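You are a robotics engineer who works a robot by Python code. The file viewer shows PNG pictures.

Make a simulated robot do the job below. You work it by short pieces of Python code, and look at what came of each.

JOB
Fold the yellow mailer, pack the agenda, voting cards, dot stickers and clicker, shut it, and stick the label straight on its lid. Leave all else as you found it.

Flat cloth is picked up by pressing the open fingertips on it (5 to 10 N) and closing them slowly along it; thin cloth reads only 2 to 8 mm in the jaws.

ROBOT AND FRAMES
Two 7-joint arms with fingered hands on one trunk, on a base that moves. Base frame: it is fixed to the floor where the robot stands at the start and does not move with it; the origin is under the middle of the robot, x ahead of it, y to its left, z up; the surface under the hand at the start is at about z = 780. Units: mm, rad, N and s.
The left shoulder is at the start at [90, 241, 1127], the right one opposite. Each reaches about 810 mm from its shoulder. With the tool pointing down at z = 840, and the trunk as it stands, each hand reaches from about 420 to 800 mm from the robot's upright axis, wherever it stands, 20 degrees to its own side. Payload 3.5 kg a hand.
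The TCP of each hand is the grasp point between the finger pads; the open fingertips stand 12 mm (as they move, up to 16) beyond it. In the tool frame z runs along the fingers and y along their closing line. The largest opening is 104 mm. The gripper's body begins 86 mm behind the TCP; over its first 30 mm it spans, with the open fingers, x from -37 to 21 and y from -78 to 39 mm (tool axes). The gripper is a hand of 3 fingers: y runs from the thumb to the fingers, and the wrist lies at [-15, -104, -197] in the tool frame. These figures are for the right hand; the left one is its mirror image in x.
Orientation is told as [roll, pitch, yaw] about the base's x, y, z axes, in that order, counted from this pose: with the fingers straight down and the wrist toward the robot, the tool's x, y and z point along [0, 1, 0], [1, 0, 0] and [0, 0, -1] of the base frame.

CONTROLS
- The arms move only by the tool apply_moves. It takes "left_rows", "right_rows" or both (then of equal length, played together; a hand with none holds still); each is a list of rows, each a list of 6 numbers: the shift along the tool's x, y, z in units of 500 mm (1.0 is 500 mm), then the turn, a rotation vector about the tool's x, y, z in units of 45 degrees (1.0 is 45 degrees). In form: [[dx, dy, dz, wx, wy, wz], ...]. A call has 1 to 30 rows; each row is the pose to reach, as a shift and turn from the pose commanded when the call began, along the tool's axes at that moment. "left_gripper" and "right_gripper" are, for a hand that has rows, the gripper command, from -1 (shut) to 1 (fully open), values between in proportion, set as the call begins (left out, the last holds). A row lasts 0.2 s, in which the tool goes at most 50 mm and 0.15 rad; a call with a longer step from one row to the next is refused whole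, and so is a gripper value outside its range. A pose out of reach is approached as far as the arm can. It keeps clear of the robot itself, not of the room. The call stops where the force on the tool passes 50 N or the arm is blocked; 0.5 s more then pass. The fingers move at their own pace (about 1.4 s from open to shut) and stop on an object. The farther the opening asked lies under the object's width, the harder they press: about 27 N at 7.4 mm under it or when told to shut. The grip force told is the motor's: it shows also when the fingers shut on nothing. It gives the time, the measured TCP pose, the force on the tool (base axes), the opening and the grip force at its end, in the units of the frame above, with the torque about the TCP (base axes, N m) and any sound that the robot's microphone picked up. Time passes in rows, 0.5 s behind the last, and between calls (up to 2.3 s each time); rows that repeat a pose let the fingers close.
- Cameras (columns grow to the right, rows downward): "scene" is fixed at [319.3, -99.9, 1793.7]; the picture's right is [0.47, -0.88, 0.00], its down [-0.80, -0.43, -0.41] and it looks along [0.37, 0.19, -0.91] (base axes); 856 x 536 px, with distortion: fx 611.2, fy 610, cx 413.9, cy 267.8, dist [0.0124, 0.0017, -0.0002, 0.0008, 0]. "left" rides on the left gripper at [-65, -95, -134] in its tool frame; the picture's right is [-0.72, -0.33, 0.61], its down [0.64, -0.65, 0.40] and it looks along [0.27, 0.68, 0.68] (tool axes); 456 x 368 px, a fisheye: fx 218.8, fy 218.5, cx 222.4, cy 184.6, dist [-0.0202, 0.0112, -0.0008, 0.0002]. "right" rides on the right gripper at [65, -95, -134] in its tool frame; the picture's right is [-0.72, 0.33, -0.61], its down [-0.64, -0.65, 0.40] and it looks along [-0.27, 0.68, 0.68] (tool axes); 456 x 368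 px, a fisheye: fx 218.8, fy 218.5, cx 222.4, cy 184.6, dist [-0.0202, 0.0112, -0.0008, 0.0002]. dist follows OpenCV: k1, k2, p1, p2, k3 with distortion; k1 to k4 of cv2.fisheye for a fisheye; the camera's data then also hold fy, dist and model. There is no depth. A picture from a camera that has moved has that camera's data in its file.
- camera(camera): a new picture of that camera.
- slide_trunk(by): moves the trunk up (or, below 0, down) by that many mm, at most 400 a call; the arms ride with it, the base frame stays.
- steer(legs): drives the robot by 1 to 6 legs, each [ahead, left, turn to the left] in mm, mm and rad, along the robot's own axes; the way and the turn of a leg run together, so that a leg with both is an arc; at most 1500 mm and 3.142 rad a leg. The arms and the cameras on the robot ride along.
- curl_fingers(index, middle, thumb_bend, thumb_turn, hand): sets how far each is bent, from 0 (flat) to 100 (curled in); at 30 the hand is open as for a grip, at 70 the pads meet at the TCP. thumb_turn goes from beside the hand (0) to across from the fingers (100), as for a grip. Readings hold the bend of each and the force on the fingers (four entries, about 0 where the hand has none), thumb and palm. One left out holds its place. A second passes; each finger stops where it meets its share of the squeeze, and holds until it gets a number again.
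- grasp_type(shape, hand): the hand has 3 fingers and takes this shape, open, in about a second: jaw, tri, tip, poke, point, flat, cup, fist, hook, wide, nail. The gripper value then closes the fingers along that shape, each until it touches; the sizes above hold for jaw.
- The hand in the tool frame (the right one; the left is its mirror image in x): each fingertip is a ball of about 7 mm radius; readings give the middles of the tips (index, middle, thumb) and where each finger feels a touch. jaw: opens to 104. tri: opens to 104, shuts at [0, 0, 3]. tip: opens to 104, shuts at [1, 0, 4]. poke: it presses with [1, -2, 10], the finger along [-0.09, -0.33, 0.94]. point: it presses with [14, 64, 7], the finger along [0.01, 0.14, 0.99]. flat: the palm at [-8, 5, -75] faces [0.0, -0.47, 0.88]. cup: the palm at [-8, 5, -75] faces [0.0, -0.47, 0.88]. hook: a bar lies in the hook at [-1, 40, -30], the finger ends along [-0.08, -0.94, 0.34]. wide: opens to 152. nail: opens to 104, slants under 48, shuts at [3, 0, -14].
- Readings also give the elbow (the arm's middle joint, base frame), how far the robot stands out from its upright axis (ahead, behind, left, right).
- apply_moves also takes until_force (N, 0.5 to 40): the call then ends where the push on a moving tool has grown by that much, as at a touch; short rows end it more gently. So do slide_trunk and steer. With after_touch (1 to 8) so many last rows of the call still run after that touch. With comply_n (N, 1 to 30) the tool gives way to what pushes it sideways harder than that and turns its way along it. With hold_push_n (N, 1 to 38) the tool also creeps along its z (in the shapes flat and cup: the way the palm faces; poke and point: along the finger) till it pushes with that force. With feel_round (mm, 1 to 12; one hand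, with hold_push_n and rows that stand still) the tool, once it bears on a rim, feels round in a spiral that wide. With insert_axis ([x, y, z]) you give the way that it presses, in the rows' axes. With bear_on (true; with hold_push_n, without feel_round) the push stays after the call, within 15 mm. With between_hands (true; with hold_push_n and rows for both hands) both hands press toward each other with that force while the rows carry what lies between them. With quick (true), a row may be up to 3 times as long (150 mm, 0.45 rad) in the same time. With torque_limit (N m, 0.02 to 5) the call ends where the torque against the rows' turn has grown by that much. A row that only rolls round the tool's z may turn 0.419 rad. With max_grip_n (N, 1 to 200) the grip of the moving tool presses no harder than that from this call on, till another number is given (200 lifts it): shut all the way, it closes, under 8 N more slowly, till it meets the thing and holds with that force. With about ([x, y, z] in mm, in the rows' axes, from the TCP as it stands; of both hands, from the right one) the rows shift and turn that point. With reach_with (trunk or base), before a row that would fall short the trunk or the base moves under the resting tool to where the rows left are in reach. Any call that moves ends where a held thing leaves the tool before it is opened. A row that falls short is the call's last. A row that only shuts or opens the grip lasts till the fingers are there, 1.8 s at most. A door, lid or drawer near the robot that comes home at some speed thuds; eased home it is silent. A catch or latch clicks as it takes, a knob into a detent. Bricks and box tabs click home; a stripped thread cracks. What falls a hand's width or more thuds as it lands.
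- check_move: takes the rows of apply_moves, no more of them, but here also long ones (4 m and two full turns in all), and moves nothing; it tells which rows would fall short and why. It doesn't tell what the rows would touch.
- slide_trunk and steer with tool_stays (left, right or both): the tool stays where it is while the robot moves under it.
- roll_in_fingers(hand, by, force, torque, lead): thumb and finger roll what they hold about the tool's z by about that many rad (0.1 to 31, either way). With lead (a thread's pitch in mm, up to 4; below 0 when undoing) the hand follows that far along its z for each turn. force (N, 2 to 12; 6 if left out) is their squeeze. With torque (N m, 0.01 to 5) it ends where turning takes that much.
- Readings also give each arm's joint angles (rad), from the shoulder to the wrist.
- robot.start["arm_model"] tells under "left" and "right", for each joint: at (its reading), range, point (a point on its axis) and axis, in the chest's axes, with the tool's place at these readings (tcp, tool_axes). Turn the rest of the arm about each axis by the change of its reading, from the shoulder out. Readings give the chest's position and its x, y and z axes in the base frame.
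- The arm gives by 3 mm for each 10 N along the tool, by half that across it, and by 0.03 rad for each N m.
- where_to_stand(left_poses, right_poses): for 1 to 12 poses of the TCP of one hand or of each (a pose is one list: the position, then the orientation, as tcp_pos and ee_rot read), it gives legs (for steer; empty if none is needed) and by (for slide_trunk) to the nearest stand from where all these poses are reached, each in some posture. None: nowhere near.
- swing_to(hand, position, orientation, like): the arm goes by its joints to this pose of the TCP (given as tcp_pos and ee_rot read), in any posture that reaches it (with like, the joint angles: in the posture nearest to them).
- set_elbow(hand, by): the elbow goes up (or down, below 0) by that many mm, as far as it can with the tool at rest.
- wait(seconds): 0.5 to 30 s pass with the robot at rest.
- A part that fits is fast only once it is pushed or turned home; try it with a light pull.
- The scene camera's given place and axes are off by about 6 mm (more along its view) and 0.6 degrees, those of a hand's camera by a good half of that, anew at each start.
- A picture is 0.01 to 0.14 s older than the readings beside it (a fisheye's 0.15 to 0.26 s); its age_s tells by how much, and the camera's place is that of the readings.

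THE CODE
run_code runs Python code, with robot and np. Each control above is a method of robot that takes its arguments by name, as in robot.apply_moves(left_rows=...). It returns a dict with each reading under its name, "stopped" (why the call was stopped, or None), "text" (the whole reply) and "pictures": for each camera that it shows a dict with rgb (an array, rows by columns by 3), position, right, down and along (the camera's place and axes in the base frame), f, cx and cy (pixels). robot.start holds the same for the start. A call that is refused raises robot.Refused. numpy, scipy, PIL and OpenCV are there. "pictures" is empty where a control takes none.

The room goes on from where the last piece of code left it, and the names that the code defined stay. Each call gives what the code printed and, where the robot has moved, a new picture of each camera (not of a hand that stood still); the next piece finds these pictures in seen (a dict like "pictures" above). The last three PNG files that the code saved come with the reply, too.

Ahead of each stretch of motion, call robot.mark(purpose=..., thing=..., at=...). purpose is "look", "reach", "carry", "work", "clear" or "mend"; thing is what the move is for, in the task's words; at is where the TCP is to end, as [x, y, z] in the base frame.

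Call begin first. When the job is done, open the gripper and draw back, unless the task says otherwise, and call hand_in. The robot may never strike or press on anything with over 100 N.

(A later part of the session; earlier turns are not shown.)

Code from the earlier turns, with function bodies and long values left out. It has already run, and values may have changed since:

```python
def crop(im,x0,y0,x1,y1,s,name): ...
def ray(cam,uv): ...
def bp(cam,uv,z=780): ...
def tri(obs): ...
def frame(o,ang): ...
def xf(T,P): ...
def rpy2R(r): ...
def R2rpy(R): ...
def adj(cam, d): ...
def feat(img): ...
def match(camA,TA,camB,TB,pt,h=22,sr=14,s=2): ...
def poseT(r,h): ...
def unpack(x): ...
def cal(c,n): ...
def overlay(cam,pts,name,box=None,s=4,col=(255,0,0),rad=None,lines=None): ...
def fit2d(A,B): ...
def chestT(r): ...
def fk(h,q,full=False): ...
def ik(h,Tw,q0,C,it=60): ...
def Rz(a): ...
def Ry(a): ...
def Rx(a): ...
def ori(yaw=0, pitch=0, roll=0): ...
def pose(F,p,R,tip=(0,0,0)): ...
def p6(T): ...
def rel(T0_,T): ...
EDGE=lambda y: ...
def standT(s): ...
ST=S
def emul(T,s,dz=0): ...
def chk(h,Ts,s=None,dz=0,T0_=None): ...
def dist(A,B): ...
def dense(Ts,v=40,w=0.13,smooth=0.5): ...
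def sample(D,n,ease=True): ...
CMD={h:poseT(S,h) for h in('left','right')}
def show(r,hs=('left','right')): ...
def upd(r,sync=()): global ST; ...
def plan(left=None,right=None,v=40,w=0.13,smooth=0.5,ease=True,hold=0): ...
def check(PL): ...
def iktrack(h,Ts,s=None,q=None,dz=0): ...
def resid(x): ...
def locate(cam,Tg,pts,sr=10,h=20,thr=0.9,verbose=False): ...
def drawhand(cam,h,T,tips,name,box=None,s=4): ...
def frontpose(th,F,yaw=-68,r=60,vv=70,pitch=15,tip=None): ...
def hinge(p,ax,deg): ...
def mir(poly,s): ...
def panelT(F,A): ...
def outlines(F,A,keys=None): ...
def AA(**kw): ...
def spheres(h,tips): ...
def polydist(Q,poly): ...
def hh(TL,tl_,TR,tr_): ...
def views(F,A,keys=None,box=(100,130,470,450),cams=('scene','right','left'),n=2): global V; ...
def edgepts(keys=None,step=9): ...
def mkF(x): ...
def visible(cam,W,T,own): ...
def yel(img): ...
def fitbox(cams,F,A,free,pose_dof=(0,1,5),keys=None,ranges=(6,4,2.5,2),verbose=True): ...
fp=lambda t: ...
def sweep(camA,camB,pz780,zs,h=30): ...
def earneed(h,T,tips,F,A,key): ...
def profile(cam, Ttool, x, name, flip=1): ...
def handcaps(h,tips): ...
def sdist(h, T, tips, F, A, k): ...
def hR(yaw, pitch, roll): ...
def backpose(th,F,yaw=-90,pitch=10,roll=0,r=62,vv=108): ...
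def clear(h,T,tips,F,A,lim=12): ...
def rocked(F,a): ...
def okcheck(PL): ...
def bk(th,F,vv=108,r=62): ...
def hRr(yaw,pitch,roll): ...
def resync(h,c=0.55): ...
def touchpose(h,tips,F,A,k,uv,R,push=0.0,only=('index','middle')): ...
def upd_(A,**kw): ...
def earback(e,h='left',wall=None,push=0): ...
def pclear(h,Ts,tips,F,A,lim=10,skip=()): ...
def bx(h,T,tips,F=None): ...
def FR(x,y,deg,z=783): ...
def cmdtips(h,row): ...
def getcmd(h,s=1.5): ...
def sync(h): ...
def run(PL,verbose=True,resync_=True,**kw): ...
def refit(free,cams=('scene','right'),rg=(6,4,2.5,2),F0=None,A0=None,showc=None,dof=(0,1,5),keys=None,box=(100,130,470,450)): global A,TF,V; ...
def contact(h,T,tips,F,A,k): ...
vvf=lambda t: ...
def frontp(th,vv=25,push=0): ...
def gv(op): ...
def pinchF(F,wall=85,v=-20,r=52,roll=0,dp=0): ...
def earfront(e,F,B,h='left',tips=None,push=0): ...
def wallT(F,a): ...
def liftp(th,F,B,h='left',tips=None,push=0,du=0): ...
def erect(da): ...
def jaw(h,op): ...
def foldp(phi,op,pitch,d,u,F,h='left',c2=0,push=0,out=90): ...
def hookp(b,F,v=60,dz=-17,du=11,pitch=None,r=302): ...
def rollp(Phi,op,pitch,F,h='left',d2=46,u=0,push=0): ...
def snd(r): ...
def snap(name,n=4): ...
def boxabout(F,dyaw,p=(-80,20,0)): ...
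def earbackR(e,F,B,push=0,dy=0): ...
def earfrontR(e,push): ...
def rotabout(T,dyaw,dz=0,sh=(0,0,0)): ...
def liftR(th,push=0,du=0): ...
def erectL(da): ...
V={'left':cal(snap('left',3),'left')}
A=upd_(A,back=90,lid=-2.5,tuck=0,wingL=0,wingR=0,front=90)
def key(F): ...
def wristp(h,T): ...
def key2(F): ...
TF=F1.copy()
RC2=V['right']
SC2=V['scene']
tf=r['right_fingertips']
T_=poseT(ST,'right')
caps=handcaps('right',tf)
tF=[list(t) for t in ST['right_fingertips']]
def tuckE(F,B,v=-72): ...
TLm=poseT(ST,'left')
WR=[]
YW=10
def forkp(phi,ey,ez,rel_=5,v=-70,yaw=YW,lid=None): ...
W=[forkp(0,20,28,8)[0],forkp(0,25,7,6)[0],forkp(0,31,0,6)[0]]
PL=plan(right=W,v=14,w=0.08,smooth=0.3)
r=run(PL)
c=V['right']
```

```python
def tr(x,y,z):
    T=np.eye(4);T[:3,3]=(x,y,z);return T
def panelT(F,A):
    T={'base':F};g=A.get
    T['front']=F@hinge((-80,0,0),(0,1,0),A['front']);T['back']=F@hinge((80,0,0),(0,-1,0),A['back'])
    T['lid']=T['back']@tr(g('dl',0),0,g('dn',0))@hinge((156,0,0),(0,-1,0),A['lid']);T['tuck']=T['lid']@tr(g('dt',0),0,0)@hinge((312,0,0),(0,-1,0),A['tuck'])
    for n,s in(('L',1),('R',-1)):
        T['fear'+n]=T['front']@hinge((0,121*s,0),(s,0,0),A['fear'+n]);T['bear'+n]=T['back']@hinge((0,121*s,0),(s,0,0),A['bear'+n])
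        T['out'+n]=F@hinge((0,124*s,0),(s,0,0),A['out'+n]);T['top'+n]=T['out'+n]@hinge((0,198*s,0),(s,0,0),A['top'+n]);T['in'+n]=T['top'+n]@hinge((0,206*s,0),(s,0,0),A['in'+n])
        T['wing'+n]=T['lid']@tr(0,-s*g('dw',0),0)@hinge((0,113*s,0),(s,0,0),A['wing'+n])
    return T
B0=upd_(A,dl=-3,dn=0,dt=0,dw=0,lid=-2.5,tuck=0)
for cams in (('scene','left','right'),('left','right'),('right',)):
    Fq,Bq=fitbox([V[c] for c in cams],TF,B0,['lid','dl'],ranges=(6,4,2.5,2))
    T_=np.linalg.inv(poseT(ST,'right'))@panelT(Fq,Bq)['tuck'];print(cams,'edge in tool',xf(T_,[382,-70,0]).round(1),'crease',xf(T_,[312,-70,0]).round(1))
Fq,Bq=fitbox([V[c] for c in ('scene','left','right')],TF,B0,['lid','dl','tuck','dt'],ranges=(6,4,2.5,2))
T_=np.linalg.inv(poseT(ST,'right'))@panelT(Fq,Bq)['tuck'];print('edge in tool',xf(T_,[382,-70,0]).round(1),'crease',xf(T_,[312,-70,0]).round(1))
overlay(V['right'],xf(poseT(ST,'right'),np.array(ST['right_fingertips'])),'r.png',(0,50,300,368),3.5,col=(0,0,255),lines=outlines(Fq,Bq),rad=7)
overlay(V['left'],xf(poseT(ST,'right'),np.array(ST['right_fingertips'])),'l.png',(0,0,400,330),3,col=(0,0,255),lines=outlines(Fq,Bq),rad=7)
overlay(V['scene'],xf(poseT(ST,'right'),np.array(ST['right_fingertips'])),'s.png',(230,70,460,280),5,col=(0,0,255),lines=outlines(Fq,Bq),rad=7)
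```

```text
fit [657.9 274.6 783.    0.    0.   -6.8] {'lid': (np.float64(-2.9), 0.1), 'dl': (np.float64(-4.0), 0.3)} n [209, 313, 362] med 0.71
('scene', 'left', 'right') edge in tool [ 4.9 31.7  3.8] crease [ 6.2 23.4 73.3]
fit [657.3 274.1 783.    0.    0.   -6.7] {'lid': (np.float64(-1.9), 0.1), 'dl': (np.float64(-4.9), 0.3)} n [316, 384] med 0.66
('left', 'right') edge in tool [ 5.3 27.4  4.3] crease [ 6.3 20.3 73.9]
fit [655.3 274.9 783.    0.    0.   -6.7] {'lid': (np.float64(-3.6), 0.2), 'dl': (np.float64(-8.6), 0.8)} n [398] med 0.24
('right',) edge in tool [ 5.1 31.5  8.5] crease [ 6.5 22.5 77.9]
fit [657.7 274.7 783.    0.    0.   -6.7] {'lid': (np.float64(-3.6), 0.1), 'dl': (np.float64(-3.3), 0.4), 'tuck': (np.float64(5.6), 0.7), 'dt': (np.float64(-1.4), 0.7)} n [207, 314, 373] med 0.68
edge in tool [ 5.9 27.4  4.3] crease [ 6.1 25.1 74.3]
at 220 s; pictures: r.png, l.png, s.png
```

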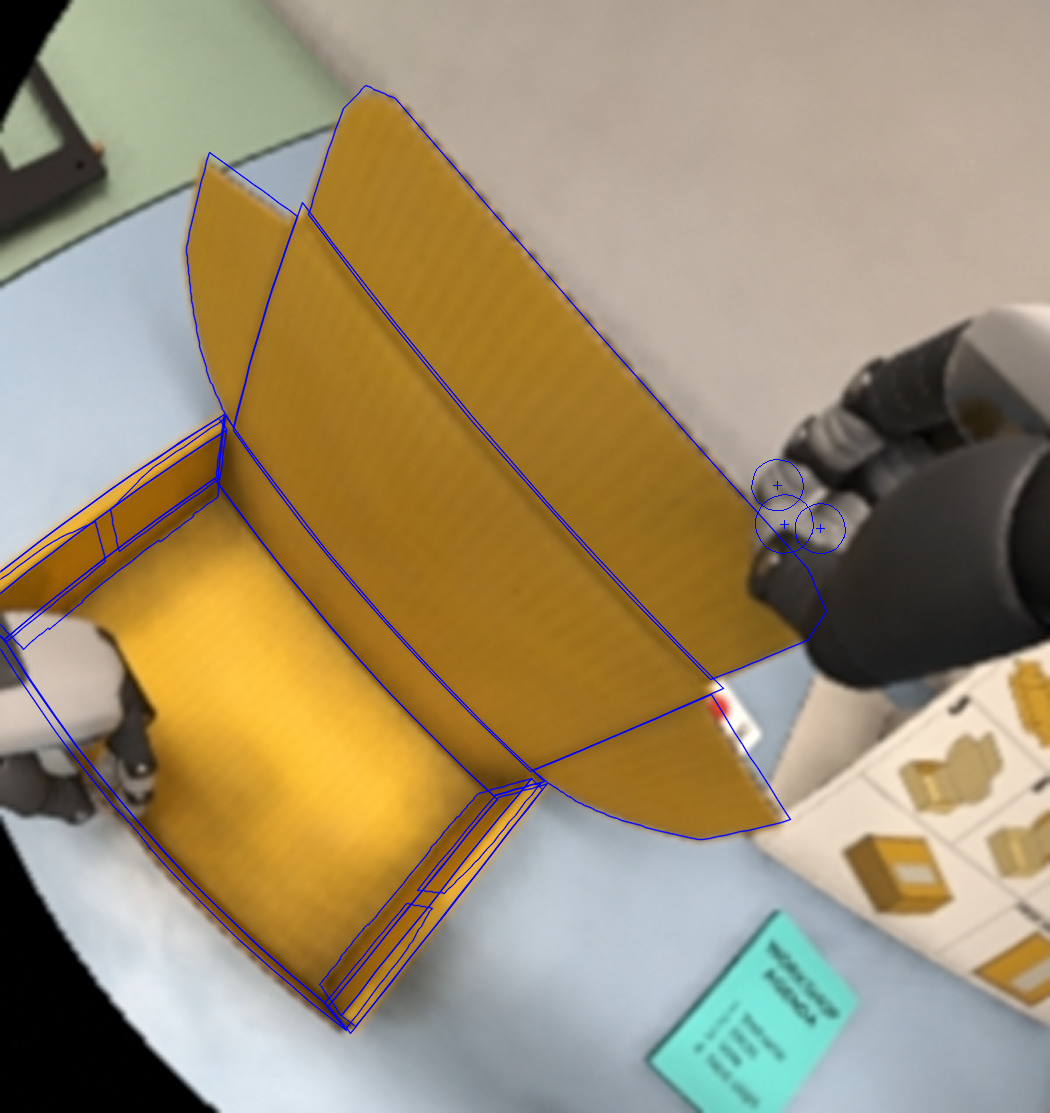

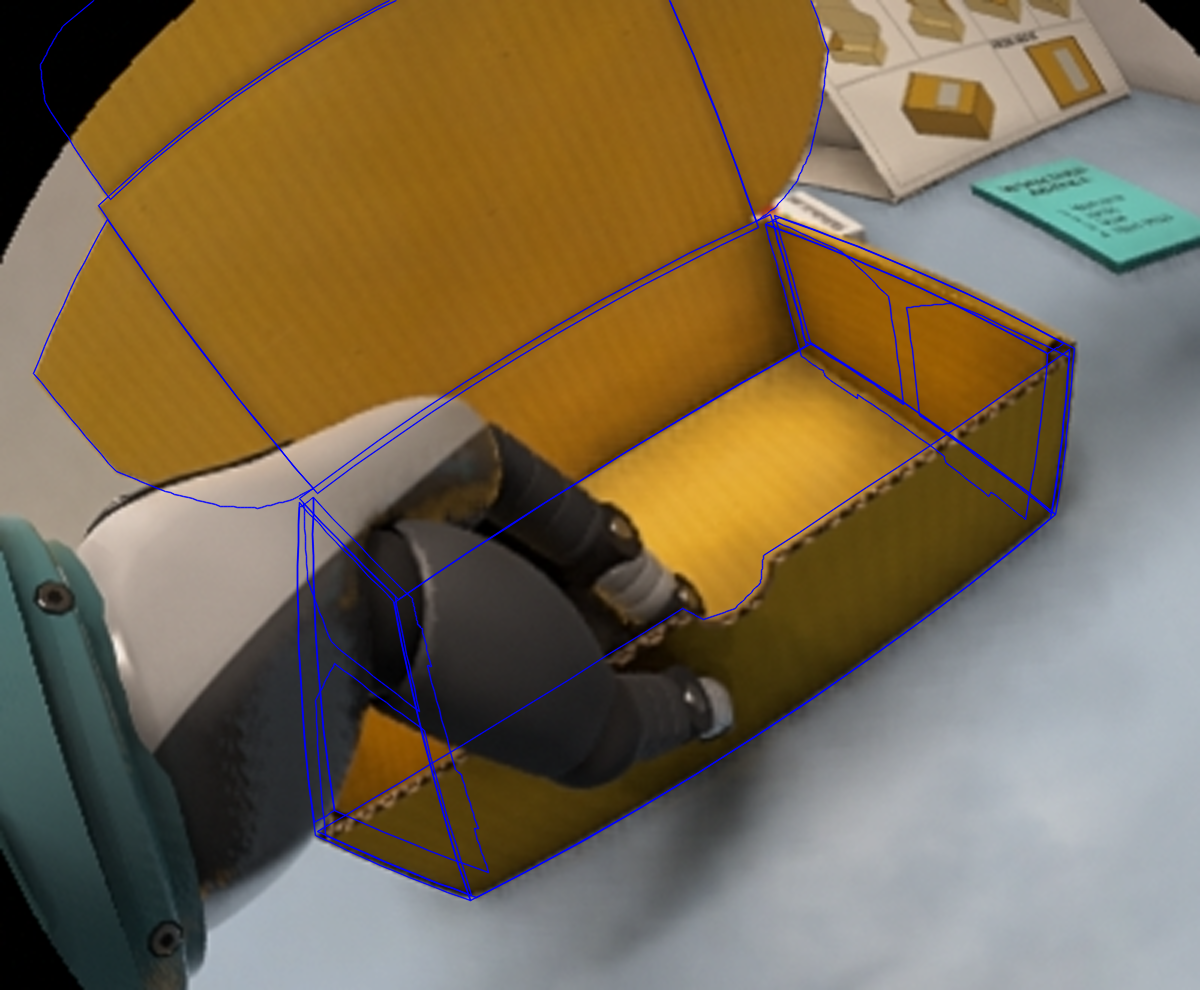

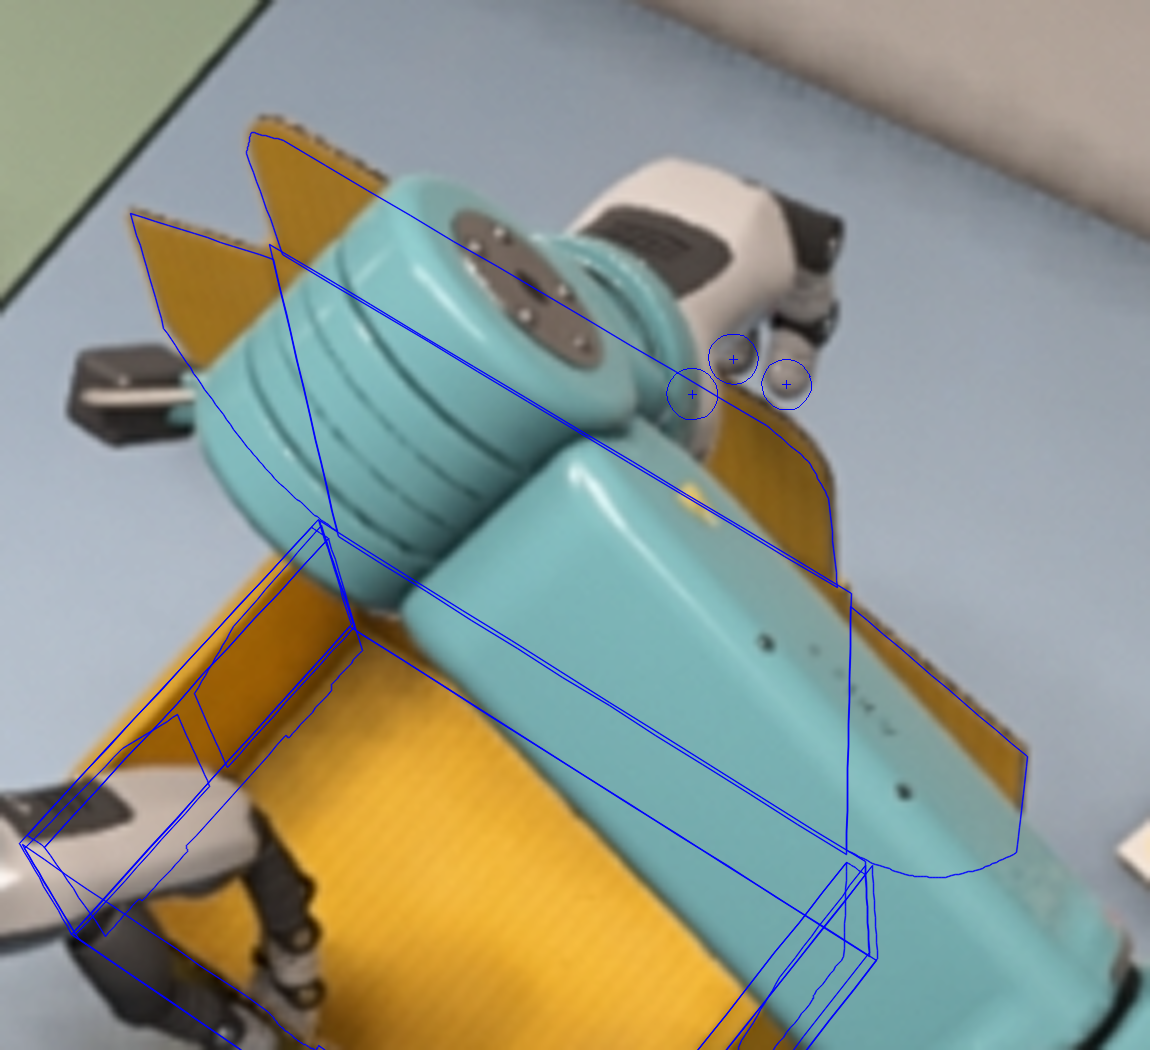

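```python
TF=FR(657.9,274.6,-6.8);A=upd_(A,dl=-4,lid=-2.9,tuck=0)
W=[forkp(0,32.5,-2,6)[0],forkp(0,32,-14,6)[0]]
PL=plan(right=W,v=5,w=0.08,smooth=0.2,ease=False)
robot.mark(purpose='work',thing='tuck flap of the yellow mailer',at=[float(v) for v in forkp(72,29,-52,9)[0][:3,3]])
r=run(PL,until_force=5);print(r['right_fingertips'],r.get('right_touch'))
if not r['stopped']:
    W=[forkp(0,29,-52,5)[0]]+[forkp(ph,29,-52,5+min(ph/20,1)*4)[0] for ph in (10,20,30,40)]
    PL=plan(right=W,v=16,w=0.10,smooth=0.3,hold=1)
    if okcheck(PL):
        r=run(PL);print(r['right_fingertips'],r.get('right_touch'),r['right_ft_torque'],r['left_contact_force'])
        refit(['lid','tuck'],cams=('scene','left','right'),A0=upd_(A,tuck=38),showc=('scene','right','left'),box=(200,50,500,330),rg=(8,5,3,2))
```

```text
t 221.8 stopped: None sound: []
  right [ 710.1  185.2 1065.2] [-0.57 -3.15  3.32] F [-0.4, 0.1, 0.1] open 11.7 g 0.1 ff [0.1, 0.0, 0.0, 0.1, 0.1, 0.0] q [ 1.71  0.43 -1.06  1.81  0.95 -1.77  1.04]
[[6.4, 40.1, 4.3], [-11.0, 38.7, 4.6], [6.3, 17.5, -10.4]] None
right 13 every row is in reach
t 224.9 stopped: None sound: []
  right [ 710.1  186.6 1011.7] [-10.2  -44.86   7.62] F [-1.6, 0.9, 1.4] open 9.3 g 6.4 ff [6.4, 0.0, 0.1, 0.1, 6.4, 0.1] q [ 1.49  0.56 -1.48  2.26 -0.09 -1.66  1.35]
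[[6.3, 38.1, 4.1], [-11.0, 38.7, 4.6], [4.6, 17.0, -8.0]] [[10.1, 33.1, -47.9], None, [3.6, 20.9, -5.9]] [0.09, 0.23, 0.01] [-1.0, -0.3, 11.8]
fit [659.8 274.  783.    0.    0.   -6.4] {'lid': (np.float64(-3.2), 0.1), 'tuck': (np.float64(41.1), 0.2)} n [282, 306, 185] med 0.69
at 225 s; pictures: scene, right, s.png, r.png, l.png
```

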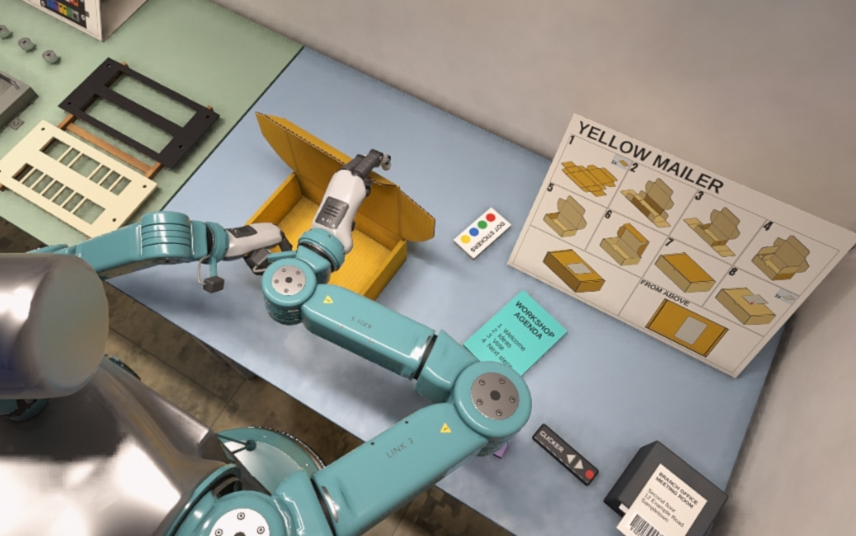

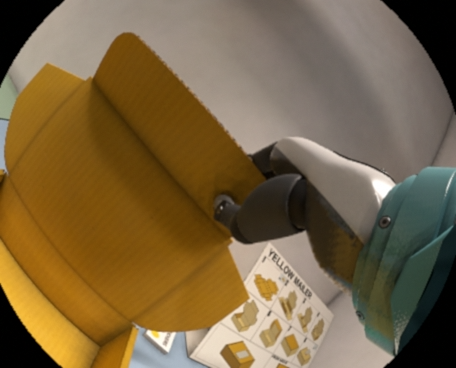

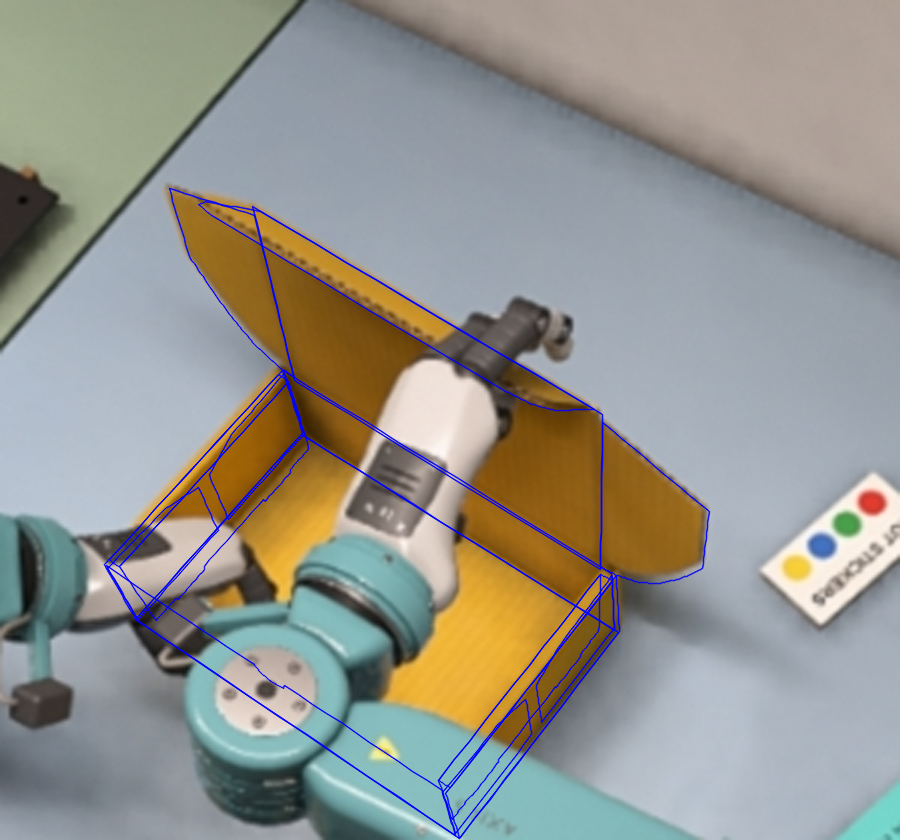

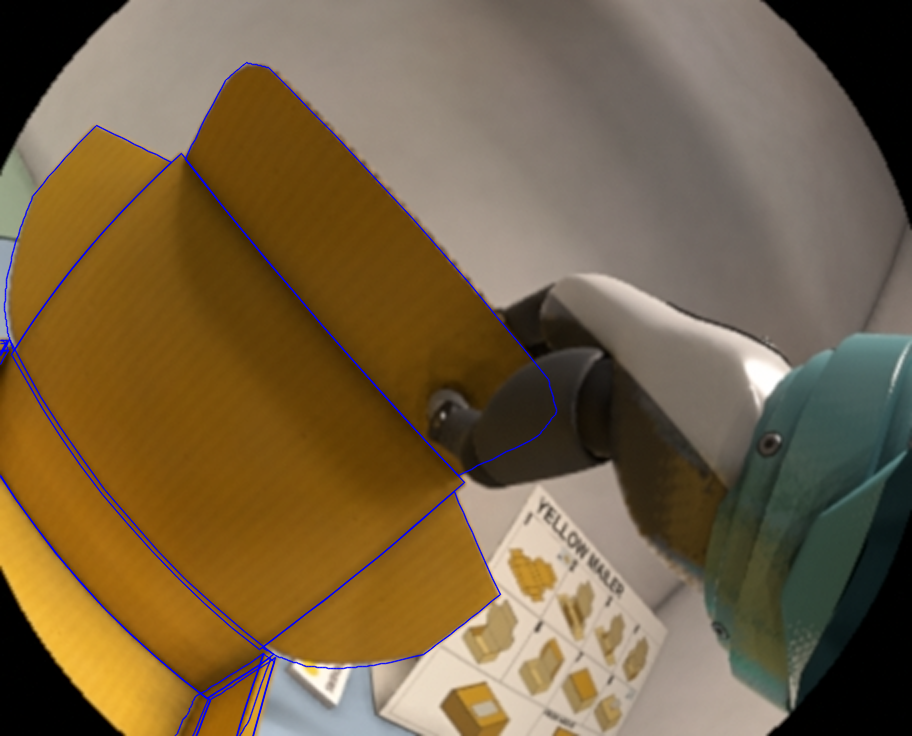

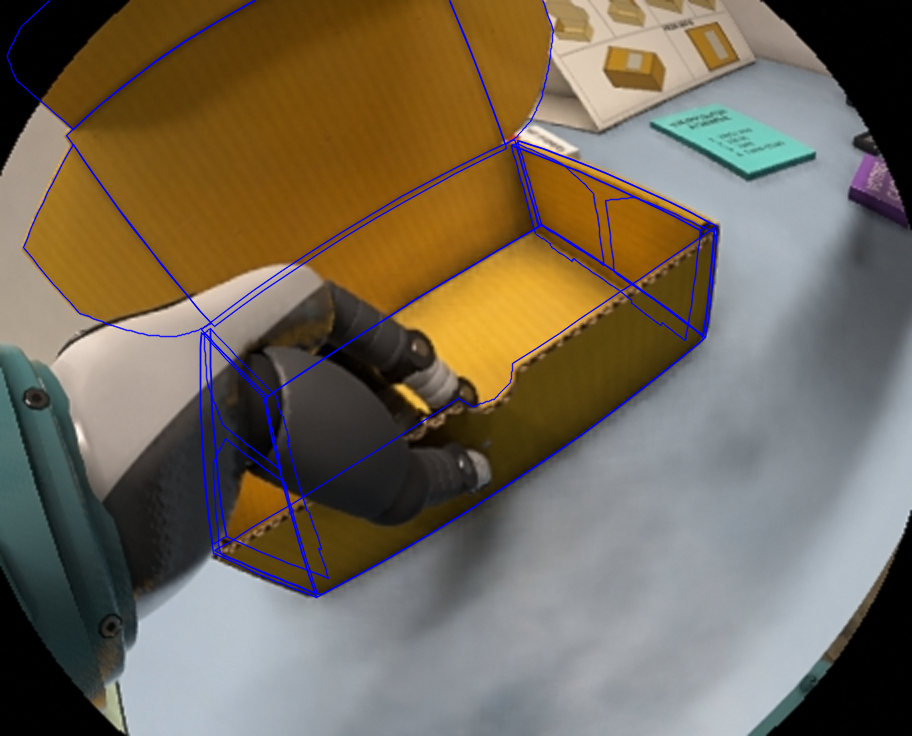

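```python
TF=FR(658.3,274.4,-6.7);A=upd_(A,dl=-4,lid=-3.1,tuck=0)
TLm=poseT(ST,'left');tF=[list(t) for t in ST['right_fingertips']]
W=[]
for ph in (50,60,70,77):
    T,B=forkp(ph,29,-52,9);W.append(T)
    print(ph,bx('right',T,[[0,0,0],[-15,-104,-197]]),clear('right',T,tF,TF,B,25),hh(TLm,jaw('left',0),T,tF))
iktrack('right',W)
PL=plan(right=W,v=16,w=0.11,smooth=0.3,hold=1)
if okcheck(PL):
    r=run(PL);print(r['right_fingertips'],r.get('right_touch'),r['right_ft_torque'],r['left_contact_force'],r['right_elbow'])
    refit(['lid','tuck'],cams=('scene','left','right'),A0=upd_(A,tuck=75),showc=('scene','right'),box=(200,50,500,330),rg=(8,5,3,2))
```

```text
50 [[65.0, -82.0, 224.0], [-154.0, -115.0, 252.0]] ['lid-index 16', 'tuck-thumb -4'] ('cam', 'cam', 40)
60 [[66.0, -82.0, 220.0], [-154.0, -115.0, 209.0]] ['lid-index 16', 'tuck-thumb -4'] ('cam', 'cam', 48)
70 [[68.0, -82.0, 216.0], [-148.0, -115.0, 167.0]] ['lid-index 16', 'tuck-thumb -4'] ('thumb1', 'cam', 42)
77 [[69.0, -82.0, 214.0], [-138.0, -115.0, 139.0]] ['front-cam 21', 'lid-index 16', 'tuck-thumb -4'] ('thumb1', 'cam', 39)
    [ 1.44  0.57 -1.59  2.24 -0.38 -1.64  1.41] 0 0.0 elbow [ 480. -101. 1041.] wrist [ 491.  178. 1034.]
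    [ 1.4   0.56 -1.7   2.18 -0.65 -1.64  1.48] 0 0.0 elbow [ 476.  -99. 1026.] wrist [491. 178. 992.]
    [ 1.36  0.54 -1.78  2.07 -0.9  -1.64  1.55] 0 0.0 elbow [ 473.  -94. 1014.] wrist [498. 177. 950.]
    [ 1.34  0.52 -1.82  1.98 -1.05 -1.66  1.61] 0 0.0 elbow [ 473.  -88. 1006.] wrist [507. 176. 922.]
right 8 every row is in reach
t 227.0 stopped: None sound: []
  right [716.1 185.2 995.5] [-53.23 -77.52  47.04] F [-1.4, 0.3, 1.0] open 9.4 g 5.2 ff [5.6, 0.1, 0.0, 0.0, 5.3, 0.0] q [ 1.34  0.52 -1.82  1.98 -1.04 -1.66  1.6 ]
[[6.3, 38.1, 4.1], [-11.0, 38.7, 4.6], [4.6, 17.0, -8.0]] [[9.9, 32.6, -48.1], None, [5.1, 21.9, -6.3]] [0.06, 0.18, -0.01] [-0.8, -0.5, 12.0] [476.5, -89.5, 1001.9]
fit [659.9 275.3 783.    0.    0.   -6.3] {'lid': (np.float64(-4.0), 0.1), 'tuck': (np.float64(75.8), 0.3)} n [362, 262, 90] med 0.64
at 227 s; pictures: scene, right, s.png, r.png
```

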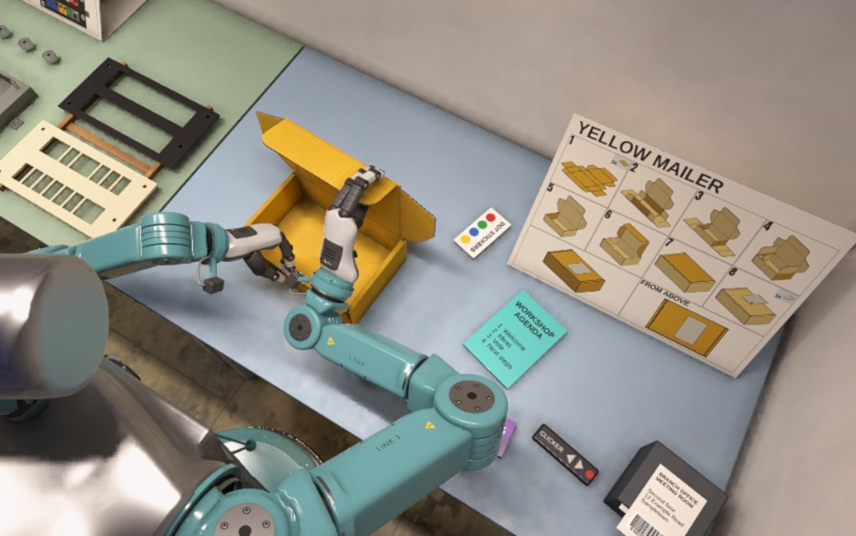

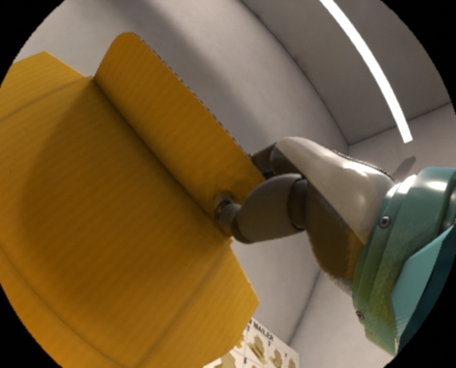

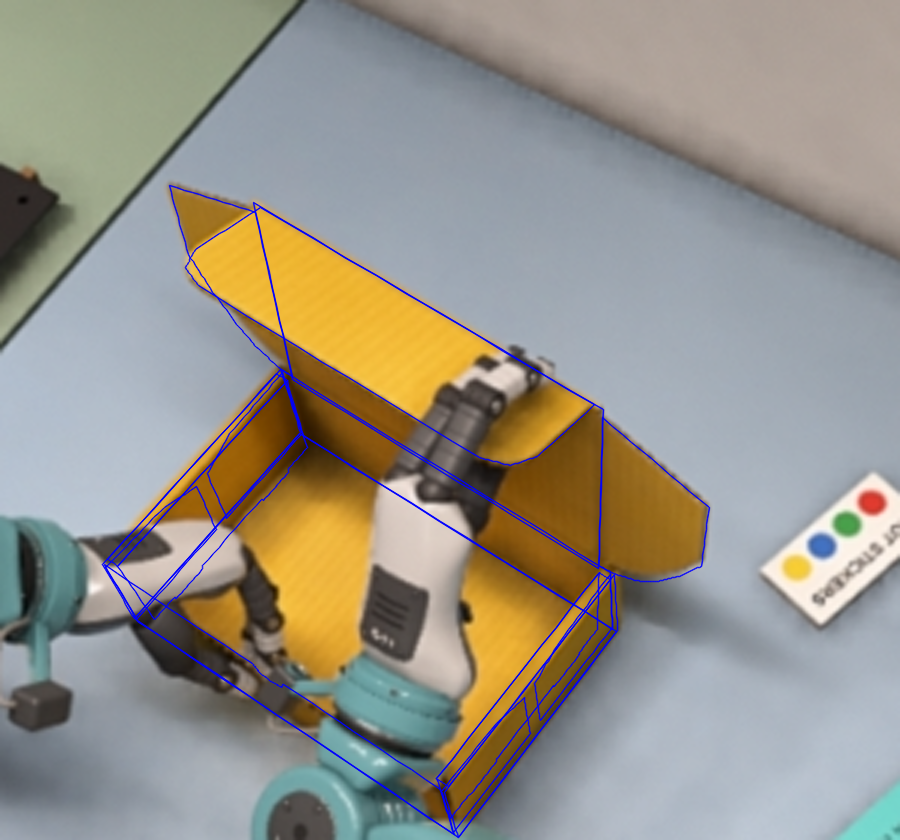

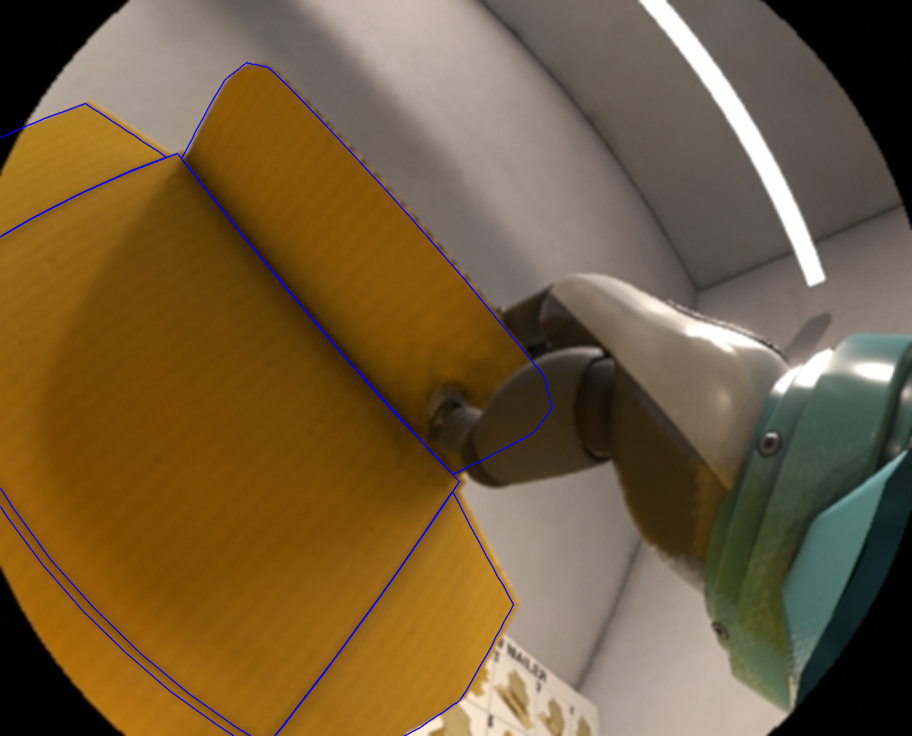

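```python
TF=FR(658.8,274.7,-6.6);A=upd_(A,dl=-4,lid=-3.2,tuck=38)
J104=jaw('right',104)
def wingp(h,a,F=None,B=None,l=62,w=50,push=1.5,yaw=None,pitch=45,op=104,roll=0):
    F=TF if F is None else F;B=A if B is None else B
    n='R' if h=='right' else 'L';s=-1 if h=='right' else 1;B=upd_(B,**{'wing'+n:a})
    yaw=np.interp(a,[0,60,130],[88,78,55]) if yaw is None else yaw
    return touchpose(h,jaw(h,op),F,B,'wing'+n,(156+l,s*(113+w)),ori(-s*yaw,pitch,-s*roll),push,only=('index',)),B
Wrev=[forkp(ph,29,-52,9)[0] for ph in (64,50,37)]
Ta=Wrev[-1].copy();Ta[:3,3]+=TF[:3,:3]@[-8,-45,14]
ft=np.mean(J104[:2],0)
Tb=pose(TF,[108,-195,250],ori(48,42),ft);Tc=pose(TF,[110,-185,165],ori(82,44),ft)
T0w=wingp('right',0,push=-8)[0]
for T in [Wrev[-1],Ta,Tb,Tc,T0w]: print(bx('right',T,J104),clear('right',T,J104,TF,A,20))
print(pclear('right',[Wrev[-1],Ta,Tb,Tc,T0w],J104,TF,A,20))
SW=[]
for a in (0,15,30,50,70,90,110,130):
    T,B=wingp('right',a);SW.append(T);print(a,bx('right',T,J104),contact('right',T,J104,TF,B,'wingR'),clear('right',T,J104,TF,B,20),hh(TLm,jaw('left',0),T,J104))
iktrack('right',Wrev+[Ta,Tb,Tc,T0w]+SW)
print(robot.check_move(right_rows=[rel(CMD['right'],T) for T in Wrev+[Ta,Tb,Tc,T0w]+SW])['text'])
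```

```text
[[108.0, -66.0, 265.0], [112.0, -82.0, 267.0], [24.0, -92.0, 187.0]] ['tuck-index1 3']
[[100.0, -111.0, 279.0], [104.0, -127.0, 281.0], [16.0, -137.0, 201.0]] ['tuck-index1 17']
[[101.0, -190.0, 250.0], [115.0, -200.0, 250.0], [47.0, -259.0, 171.0]] []
[[101.0, -185.0, 165.0], [119.0, -185.0, 165.0], [96.0, -269.0, 83.0]] ['wingR-index 8']
[[104.0, -163.0, 133.0], [121.0, -161.0, 133.0], [107.0, -246.0, 50.0]] ['wingR-index 9']
{'tuck-index1': (6.0, 0.04), 'wingR-index': (7.0, 0.78)}
0 [[94.0, -163.0, 133.0], [111.0, -161.0, 134.0], [97.0, -246.0, 50.0]] ('index', [229.0, -180.0, -9.0], -0.3) ['wingR-index -0'] ('palm', 'index', 226)
15 [[79.0, -164.0, 134.0], [96.0, -162.0, 135.0], [79.0, -247.0, 51.0]] ('index', [218.0, -163.0, -9.0], -0.3) ['wingR-index -0'] ('palm', 'index', 218)
30 [[66.0, -161.0, 135.0], [83.0, -160.0, 135.0], [62.0, -244.0, 52.0]] ('index', [218.0, -163.0, -9.0], -0.3) ['wingR-index -0'] ('palm', 'index', 209)
50 [[51.0, -152.0, 136.0], [68.0, -152.0, 136.0], [42.0, -235.0, 52.0]] ('index', [218.0, -163.0, -9.0], -0.3) ['wingR-index -0'] ('palm', 'index', 194)
70 [[40.0, -138.0, 136.0], [57.0, -140.0, 137.0], [23.0, -220.0, 53.0]] ('index', [218.0, -163.0, -9.0], -0.3) ['wingR-index -0'] ('palm', 'index', 177)
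90 [[34.0, -122.0, 137.0], [50.0, -126.0, 137.0], [8.0, -201.0, 53.0]] ('index', [218.0, -163.0, -9.0], -0.3) ['wingR-index -0'] ('palm', 'index', 159)
110 [[34.0, -104.0, 137.0], [50.0, -110.0, 137.0], [-1.0, -180.0, 53.0]] ('index', [218.0, -163.0, -9.0], -0.3) ['wingR-index -0'] ('palm', 'index', 144)
130 [[37.0, -91.0, 136.0], [52.0, -98.0, 137.0], [-6.0, -162.0, 53.0]] ('middle', [219.0, -146.0, -9.0], -0.3) ['wingR-middle -0'] ('palm', 'index', 134)
    [ 1.38  0.56 -1.72  2.14 -0.76 -1.63  1.5 ] 0 0.0 elbow [ 474.  -98. 1019.] wrist [494. 178. 975.]
    [ 1.43  0.57 -1.58  2.23 -0.38 -1.63  1.4 ] 0 0.0 elbow [ 479. -101. 1037.] wrist [ 492.  178. 1035.]
    [ 1.49  0.57 -1.43  2.24 -0.01 -1.64  1.33] 0 0.0 elbow [ 486. -100. 1057.] wrist [ 504.  177. 1089.]
    [ 1.5   0.73 -1.39  2.36  0.04 -1.59  1.31] 0 0.0 elbow [ 459. -143. 1068.] wrist [ 491.  133. 1103.]
    [ 2.09  1.3  -2.13  1.97  0.54  0.13  0.99] 0 0.0 elbow [ 324. -240. 1146.] wrist [ 561. -110. 1073.]
    [ 1.72  0.83 -2.09  1.02  0.3   1.2   1.11] 0 0.0 elbow [ 443. -167. 1102.] wrist [ 694. -173.  979.]
    [ 1.58  0.62 -2.06  0.68  0.32  1.41  1.09] 0 0.0 elbow [ 477. -118. 1065.] wrist [ 726. -155.  943.]
    [ 1.6   0.68 -2.07  0.8   0.31  1.36  1.07] 0 0.0 elbow [ 469. -132. 1072.] wrist [ 716. -154.  943.]
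    [ 1.64  0.8  -2.08  1.03  0.31  1.21  1.03] 0 0.0 elbow [ 448. -159. 1084.] wrist [ 690. -152.  944.]
    [ 1.66  0.88 -2.08  1.21  0.32  1.08  1.  ] 0 0.0 elbow [ 430. -178. 1091.] wrist [ 666. -146.  945.]
    [ 1.68  0.97 -2.07  1.4   0.33  0.93  0.95] 0 0.0 elbow [ 410. -195. 1096.] wrist [ 638. -133.  946.]
    [ 1.66  1.05 -2.04  1.6   0.39  0.74  0.87] 0 0.0 elbow [ 390. -208. 1096.] wrist [ 606. -112.  946.]
    [ 1.58  1.11 -1.95  1.78  0.52  0.51  0.72] 0 0.0 elbow [ 373. -217. 1088.] wrist [575. -85. 946.]
    [ 1.38  1.14 -1.72  1.92  0.74  0.3   0.44] 0 0.0 elbow [ 359. -220. 1066.] wrist [551. -54. 946.]
    [ 0.88  1.09 -1.14  2.02  1.08  0.03 -0.02] 0 0.0 elbow [ 332. -212. 1007.] wrist [531. -25. 946.]
every row is in reach
right fingertips at the last pose, as now bent (base frame): [[677.0, 171.0, 905.0], [690.0, 160.0, 905.0], [662.0, 153.0, 898.0]]
at 227 s; pictures: scene
```

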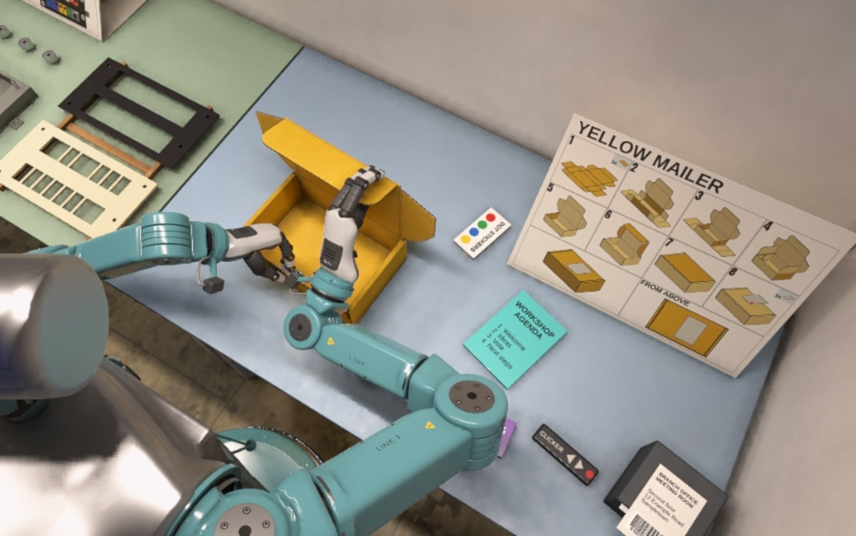

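```python
bl=bp(SC2,(508,264),780.5);br=bp(SC2,(737,377),780.5)
tl,e=tri([(SC2,(574,114)),(RC2,(308,238))]);bl2,e2=tri([(SC2,(508,264)),(RC2,(197.5,324))])
print(bl,br,tl,e,bl2,e2)
ex=(br-bl)/np.linalg.norm(br-bl);ey=tl-bl;ey-=ex*(ey@ex);CH=np.linalg.norm(ey);ey/=CH;CW=np.linalg.norm(br-bl)
TC=np.eye(4);TC[:3,:3]=np.c_[ex,ey,np.cross(ex,ey)];TC[:3,3]=bl;print(TC.round(2),CW,CH)
def cardd(h,T,tips):
    P,Rr,N=spheres(h,tips);Q=xf(np.linalg.inv(TC)@T,P);d=np.linalg.norm(np.maximum(np.maximum(-Q*[1,1,0],Q-[CW,CH,0]),0),axis=1)-Rr;i=d.argmin();return N[i],round(d[i])
for T in [Tb,Tc,T0w]+SW[:2]: print(cardd('right',T,J104))
overlay(V['scene'],[],'s.png',(450,80,856,420),2.5,lines=[xf(TC,[[0,0,0],[CW,0,0],[CW,CH,0],[0,CH,0],[0,0,0]])])
```

```text
[808.25 -25.44 780.5 ] [ 798.38 -448.82  780.5 ] [ 931.29  -25.27 1086.87] [11.241343764586942, 11.241343764586807] [806.05 -25.85 787.29] [0.9851543646273807, 0.9851543646274329]
[[ -0.02   0.37  -0.93 808.25]
 [ -1.    -0.01   0.02 -25.44]
 [ -0.     0.93   0.37 780.5 ]
 [  0.     0.     0.     1.  ]] 423.4891742046247 330.13537806651846
('middle', 166)
('thumb', 105)
('wrist', 78)
('wrist', 87)
('wrist', 112)
at 227 s; pictures: s.png
```

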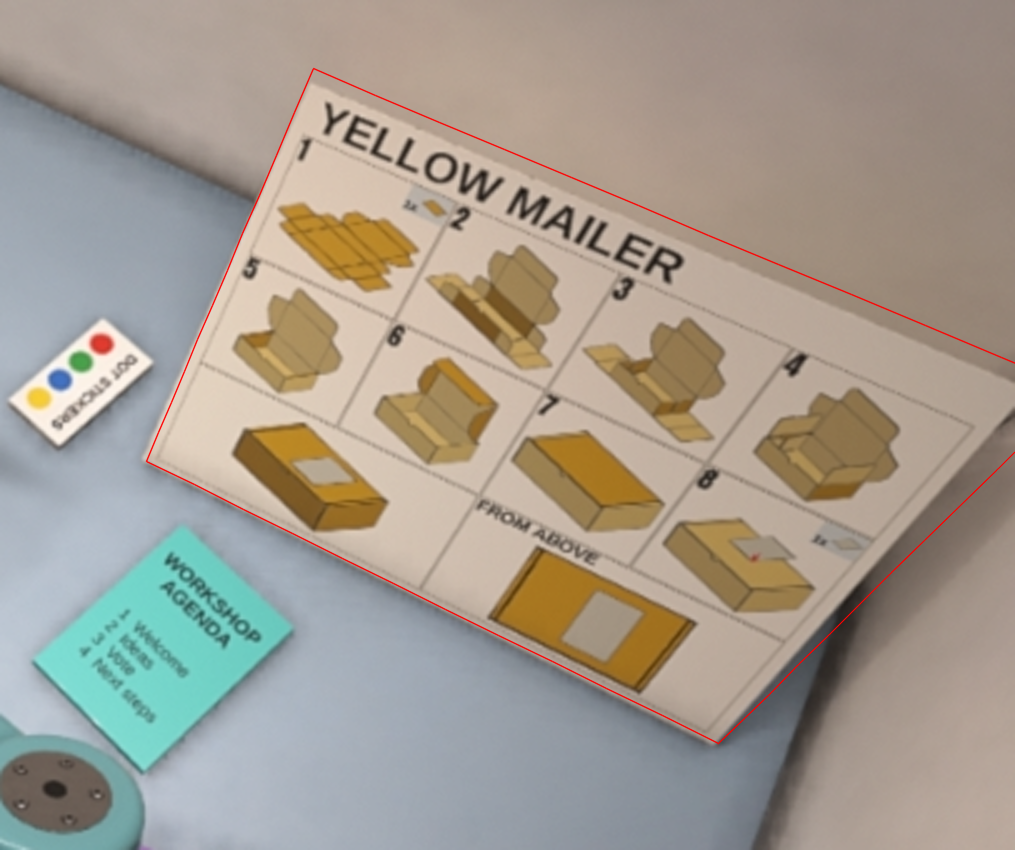

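```python
PR=plan(right=Wrev+[Ta,Tb,Tc,T0w],v=36,w=0.13,smooth=0.6)['right'];n=len(PR)
Lp=CMD['left'].copy();Lp[2,3]-=5
PL={'right':PR,'left':sample(dense([CMD['left'],Lp],5,0.1,0),n,False)}
print(n,pclear('right',PR[7:],J104,TF,A,15))
if okcheck(PL):
    robot.mark(purpose='reach',thing='right wing of the yellow mailer',at=[float(v) for v in T0w[:3,3]])
    r=run(PL,right_gripper=1.0);print(r['right_fingertips'],r['right_elbow'])
    refit(['lid','tuck'],cams=('scene','left','right'),A0=upd_(A,tuck=38),showc=('scene','right','left'),box=(200,50,560,330),rg=(8,5,3,2))
```

```text
19 {'wingR-index': (7.0, 0.73)}
right 19 every row is in reach
left 19 every row is in reach
!! off by left [9.88 0.02]
t 231.4 stopped: None sound: []
  right [742.1  58.  876.3] [  0.34 -45.15  81.19] F [-0.1, 0.0, -0.5] open 100.7 g 0.1 ff [0.0, 0.0, 0.1, 0.0, 0.0, 0.0] q [ 1.6   0.62 -2.12  0.7   0.37  1.41  1.07]
  left [585.2 304.9 826.2] [-20.23  -0.69 -13.64] F [-1.8, 4.8, 18.4] open 0.7 g 26.9 ff [19.0, 11.7, 0.0, 0.1, 30.1, 0.0] q [ 0.59  0.42 -0.78  2.26  0.37 -1.48  0.95]
[[5.6, 58.3, 3.8], [-10.8, 58.3, 4.6], [0.6, -58.6, 2.0]] [476.5, -119.8, 1064.9]
fit [661.  274.6 783.    0.    0.   -6.3] {'lid': (np.float64(-3.2), 0.1), 'tuck': (np.float64(40.0), 0.3)} n [422, 290, 405] med 0.82
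at 231 s; pictures: scene, right, s.png, r.png, l.png
```

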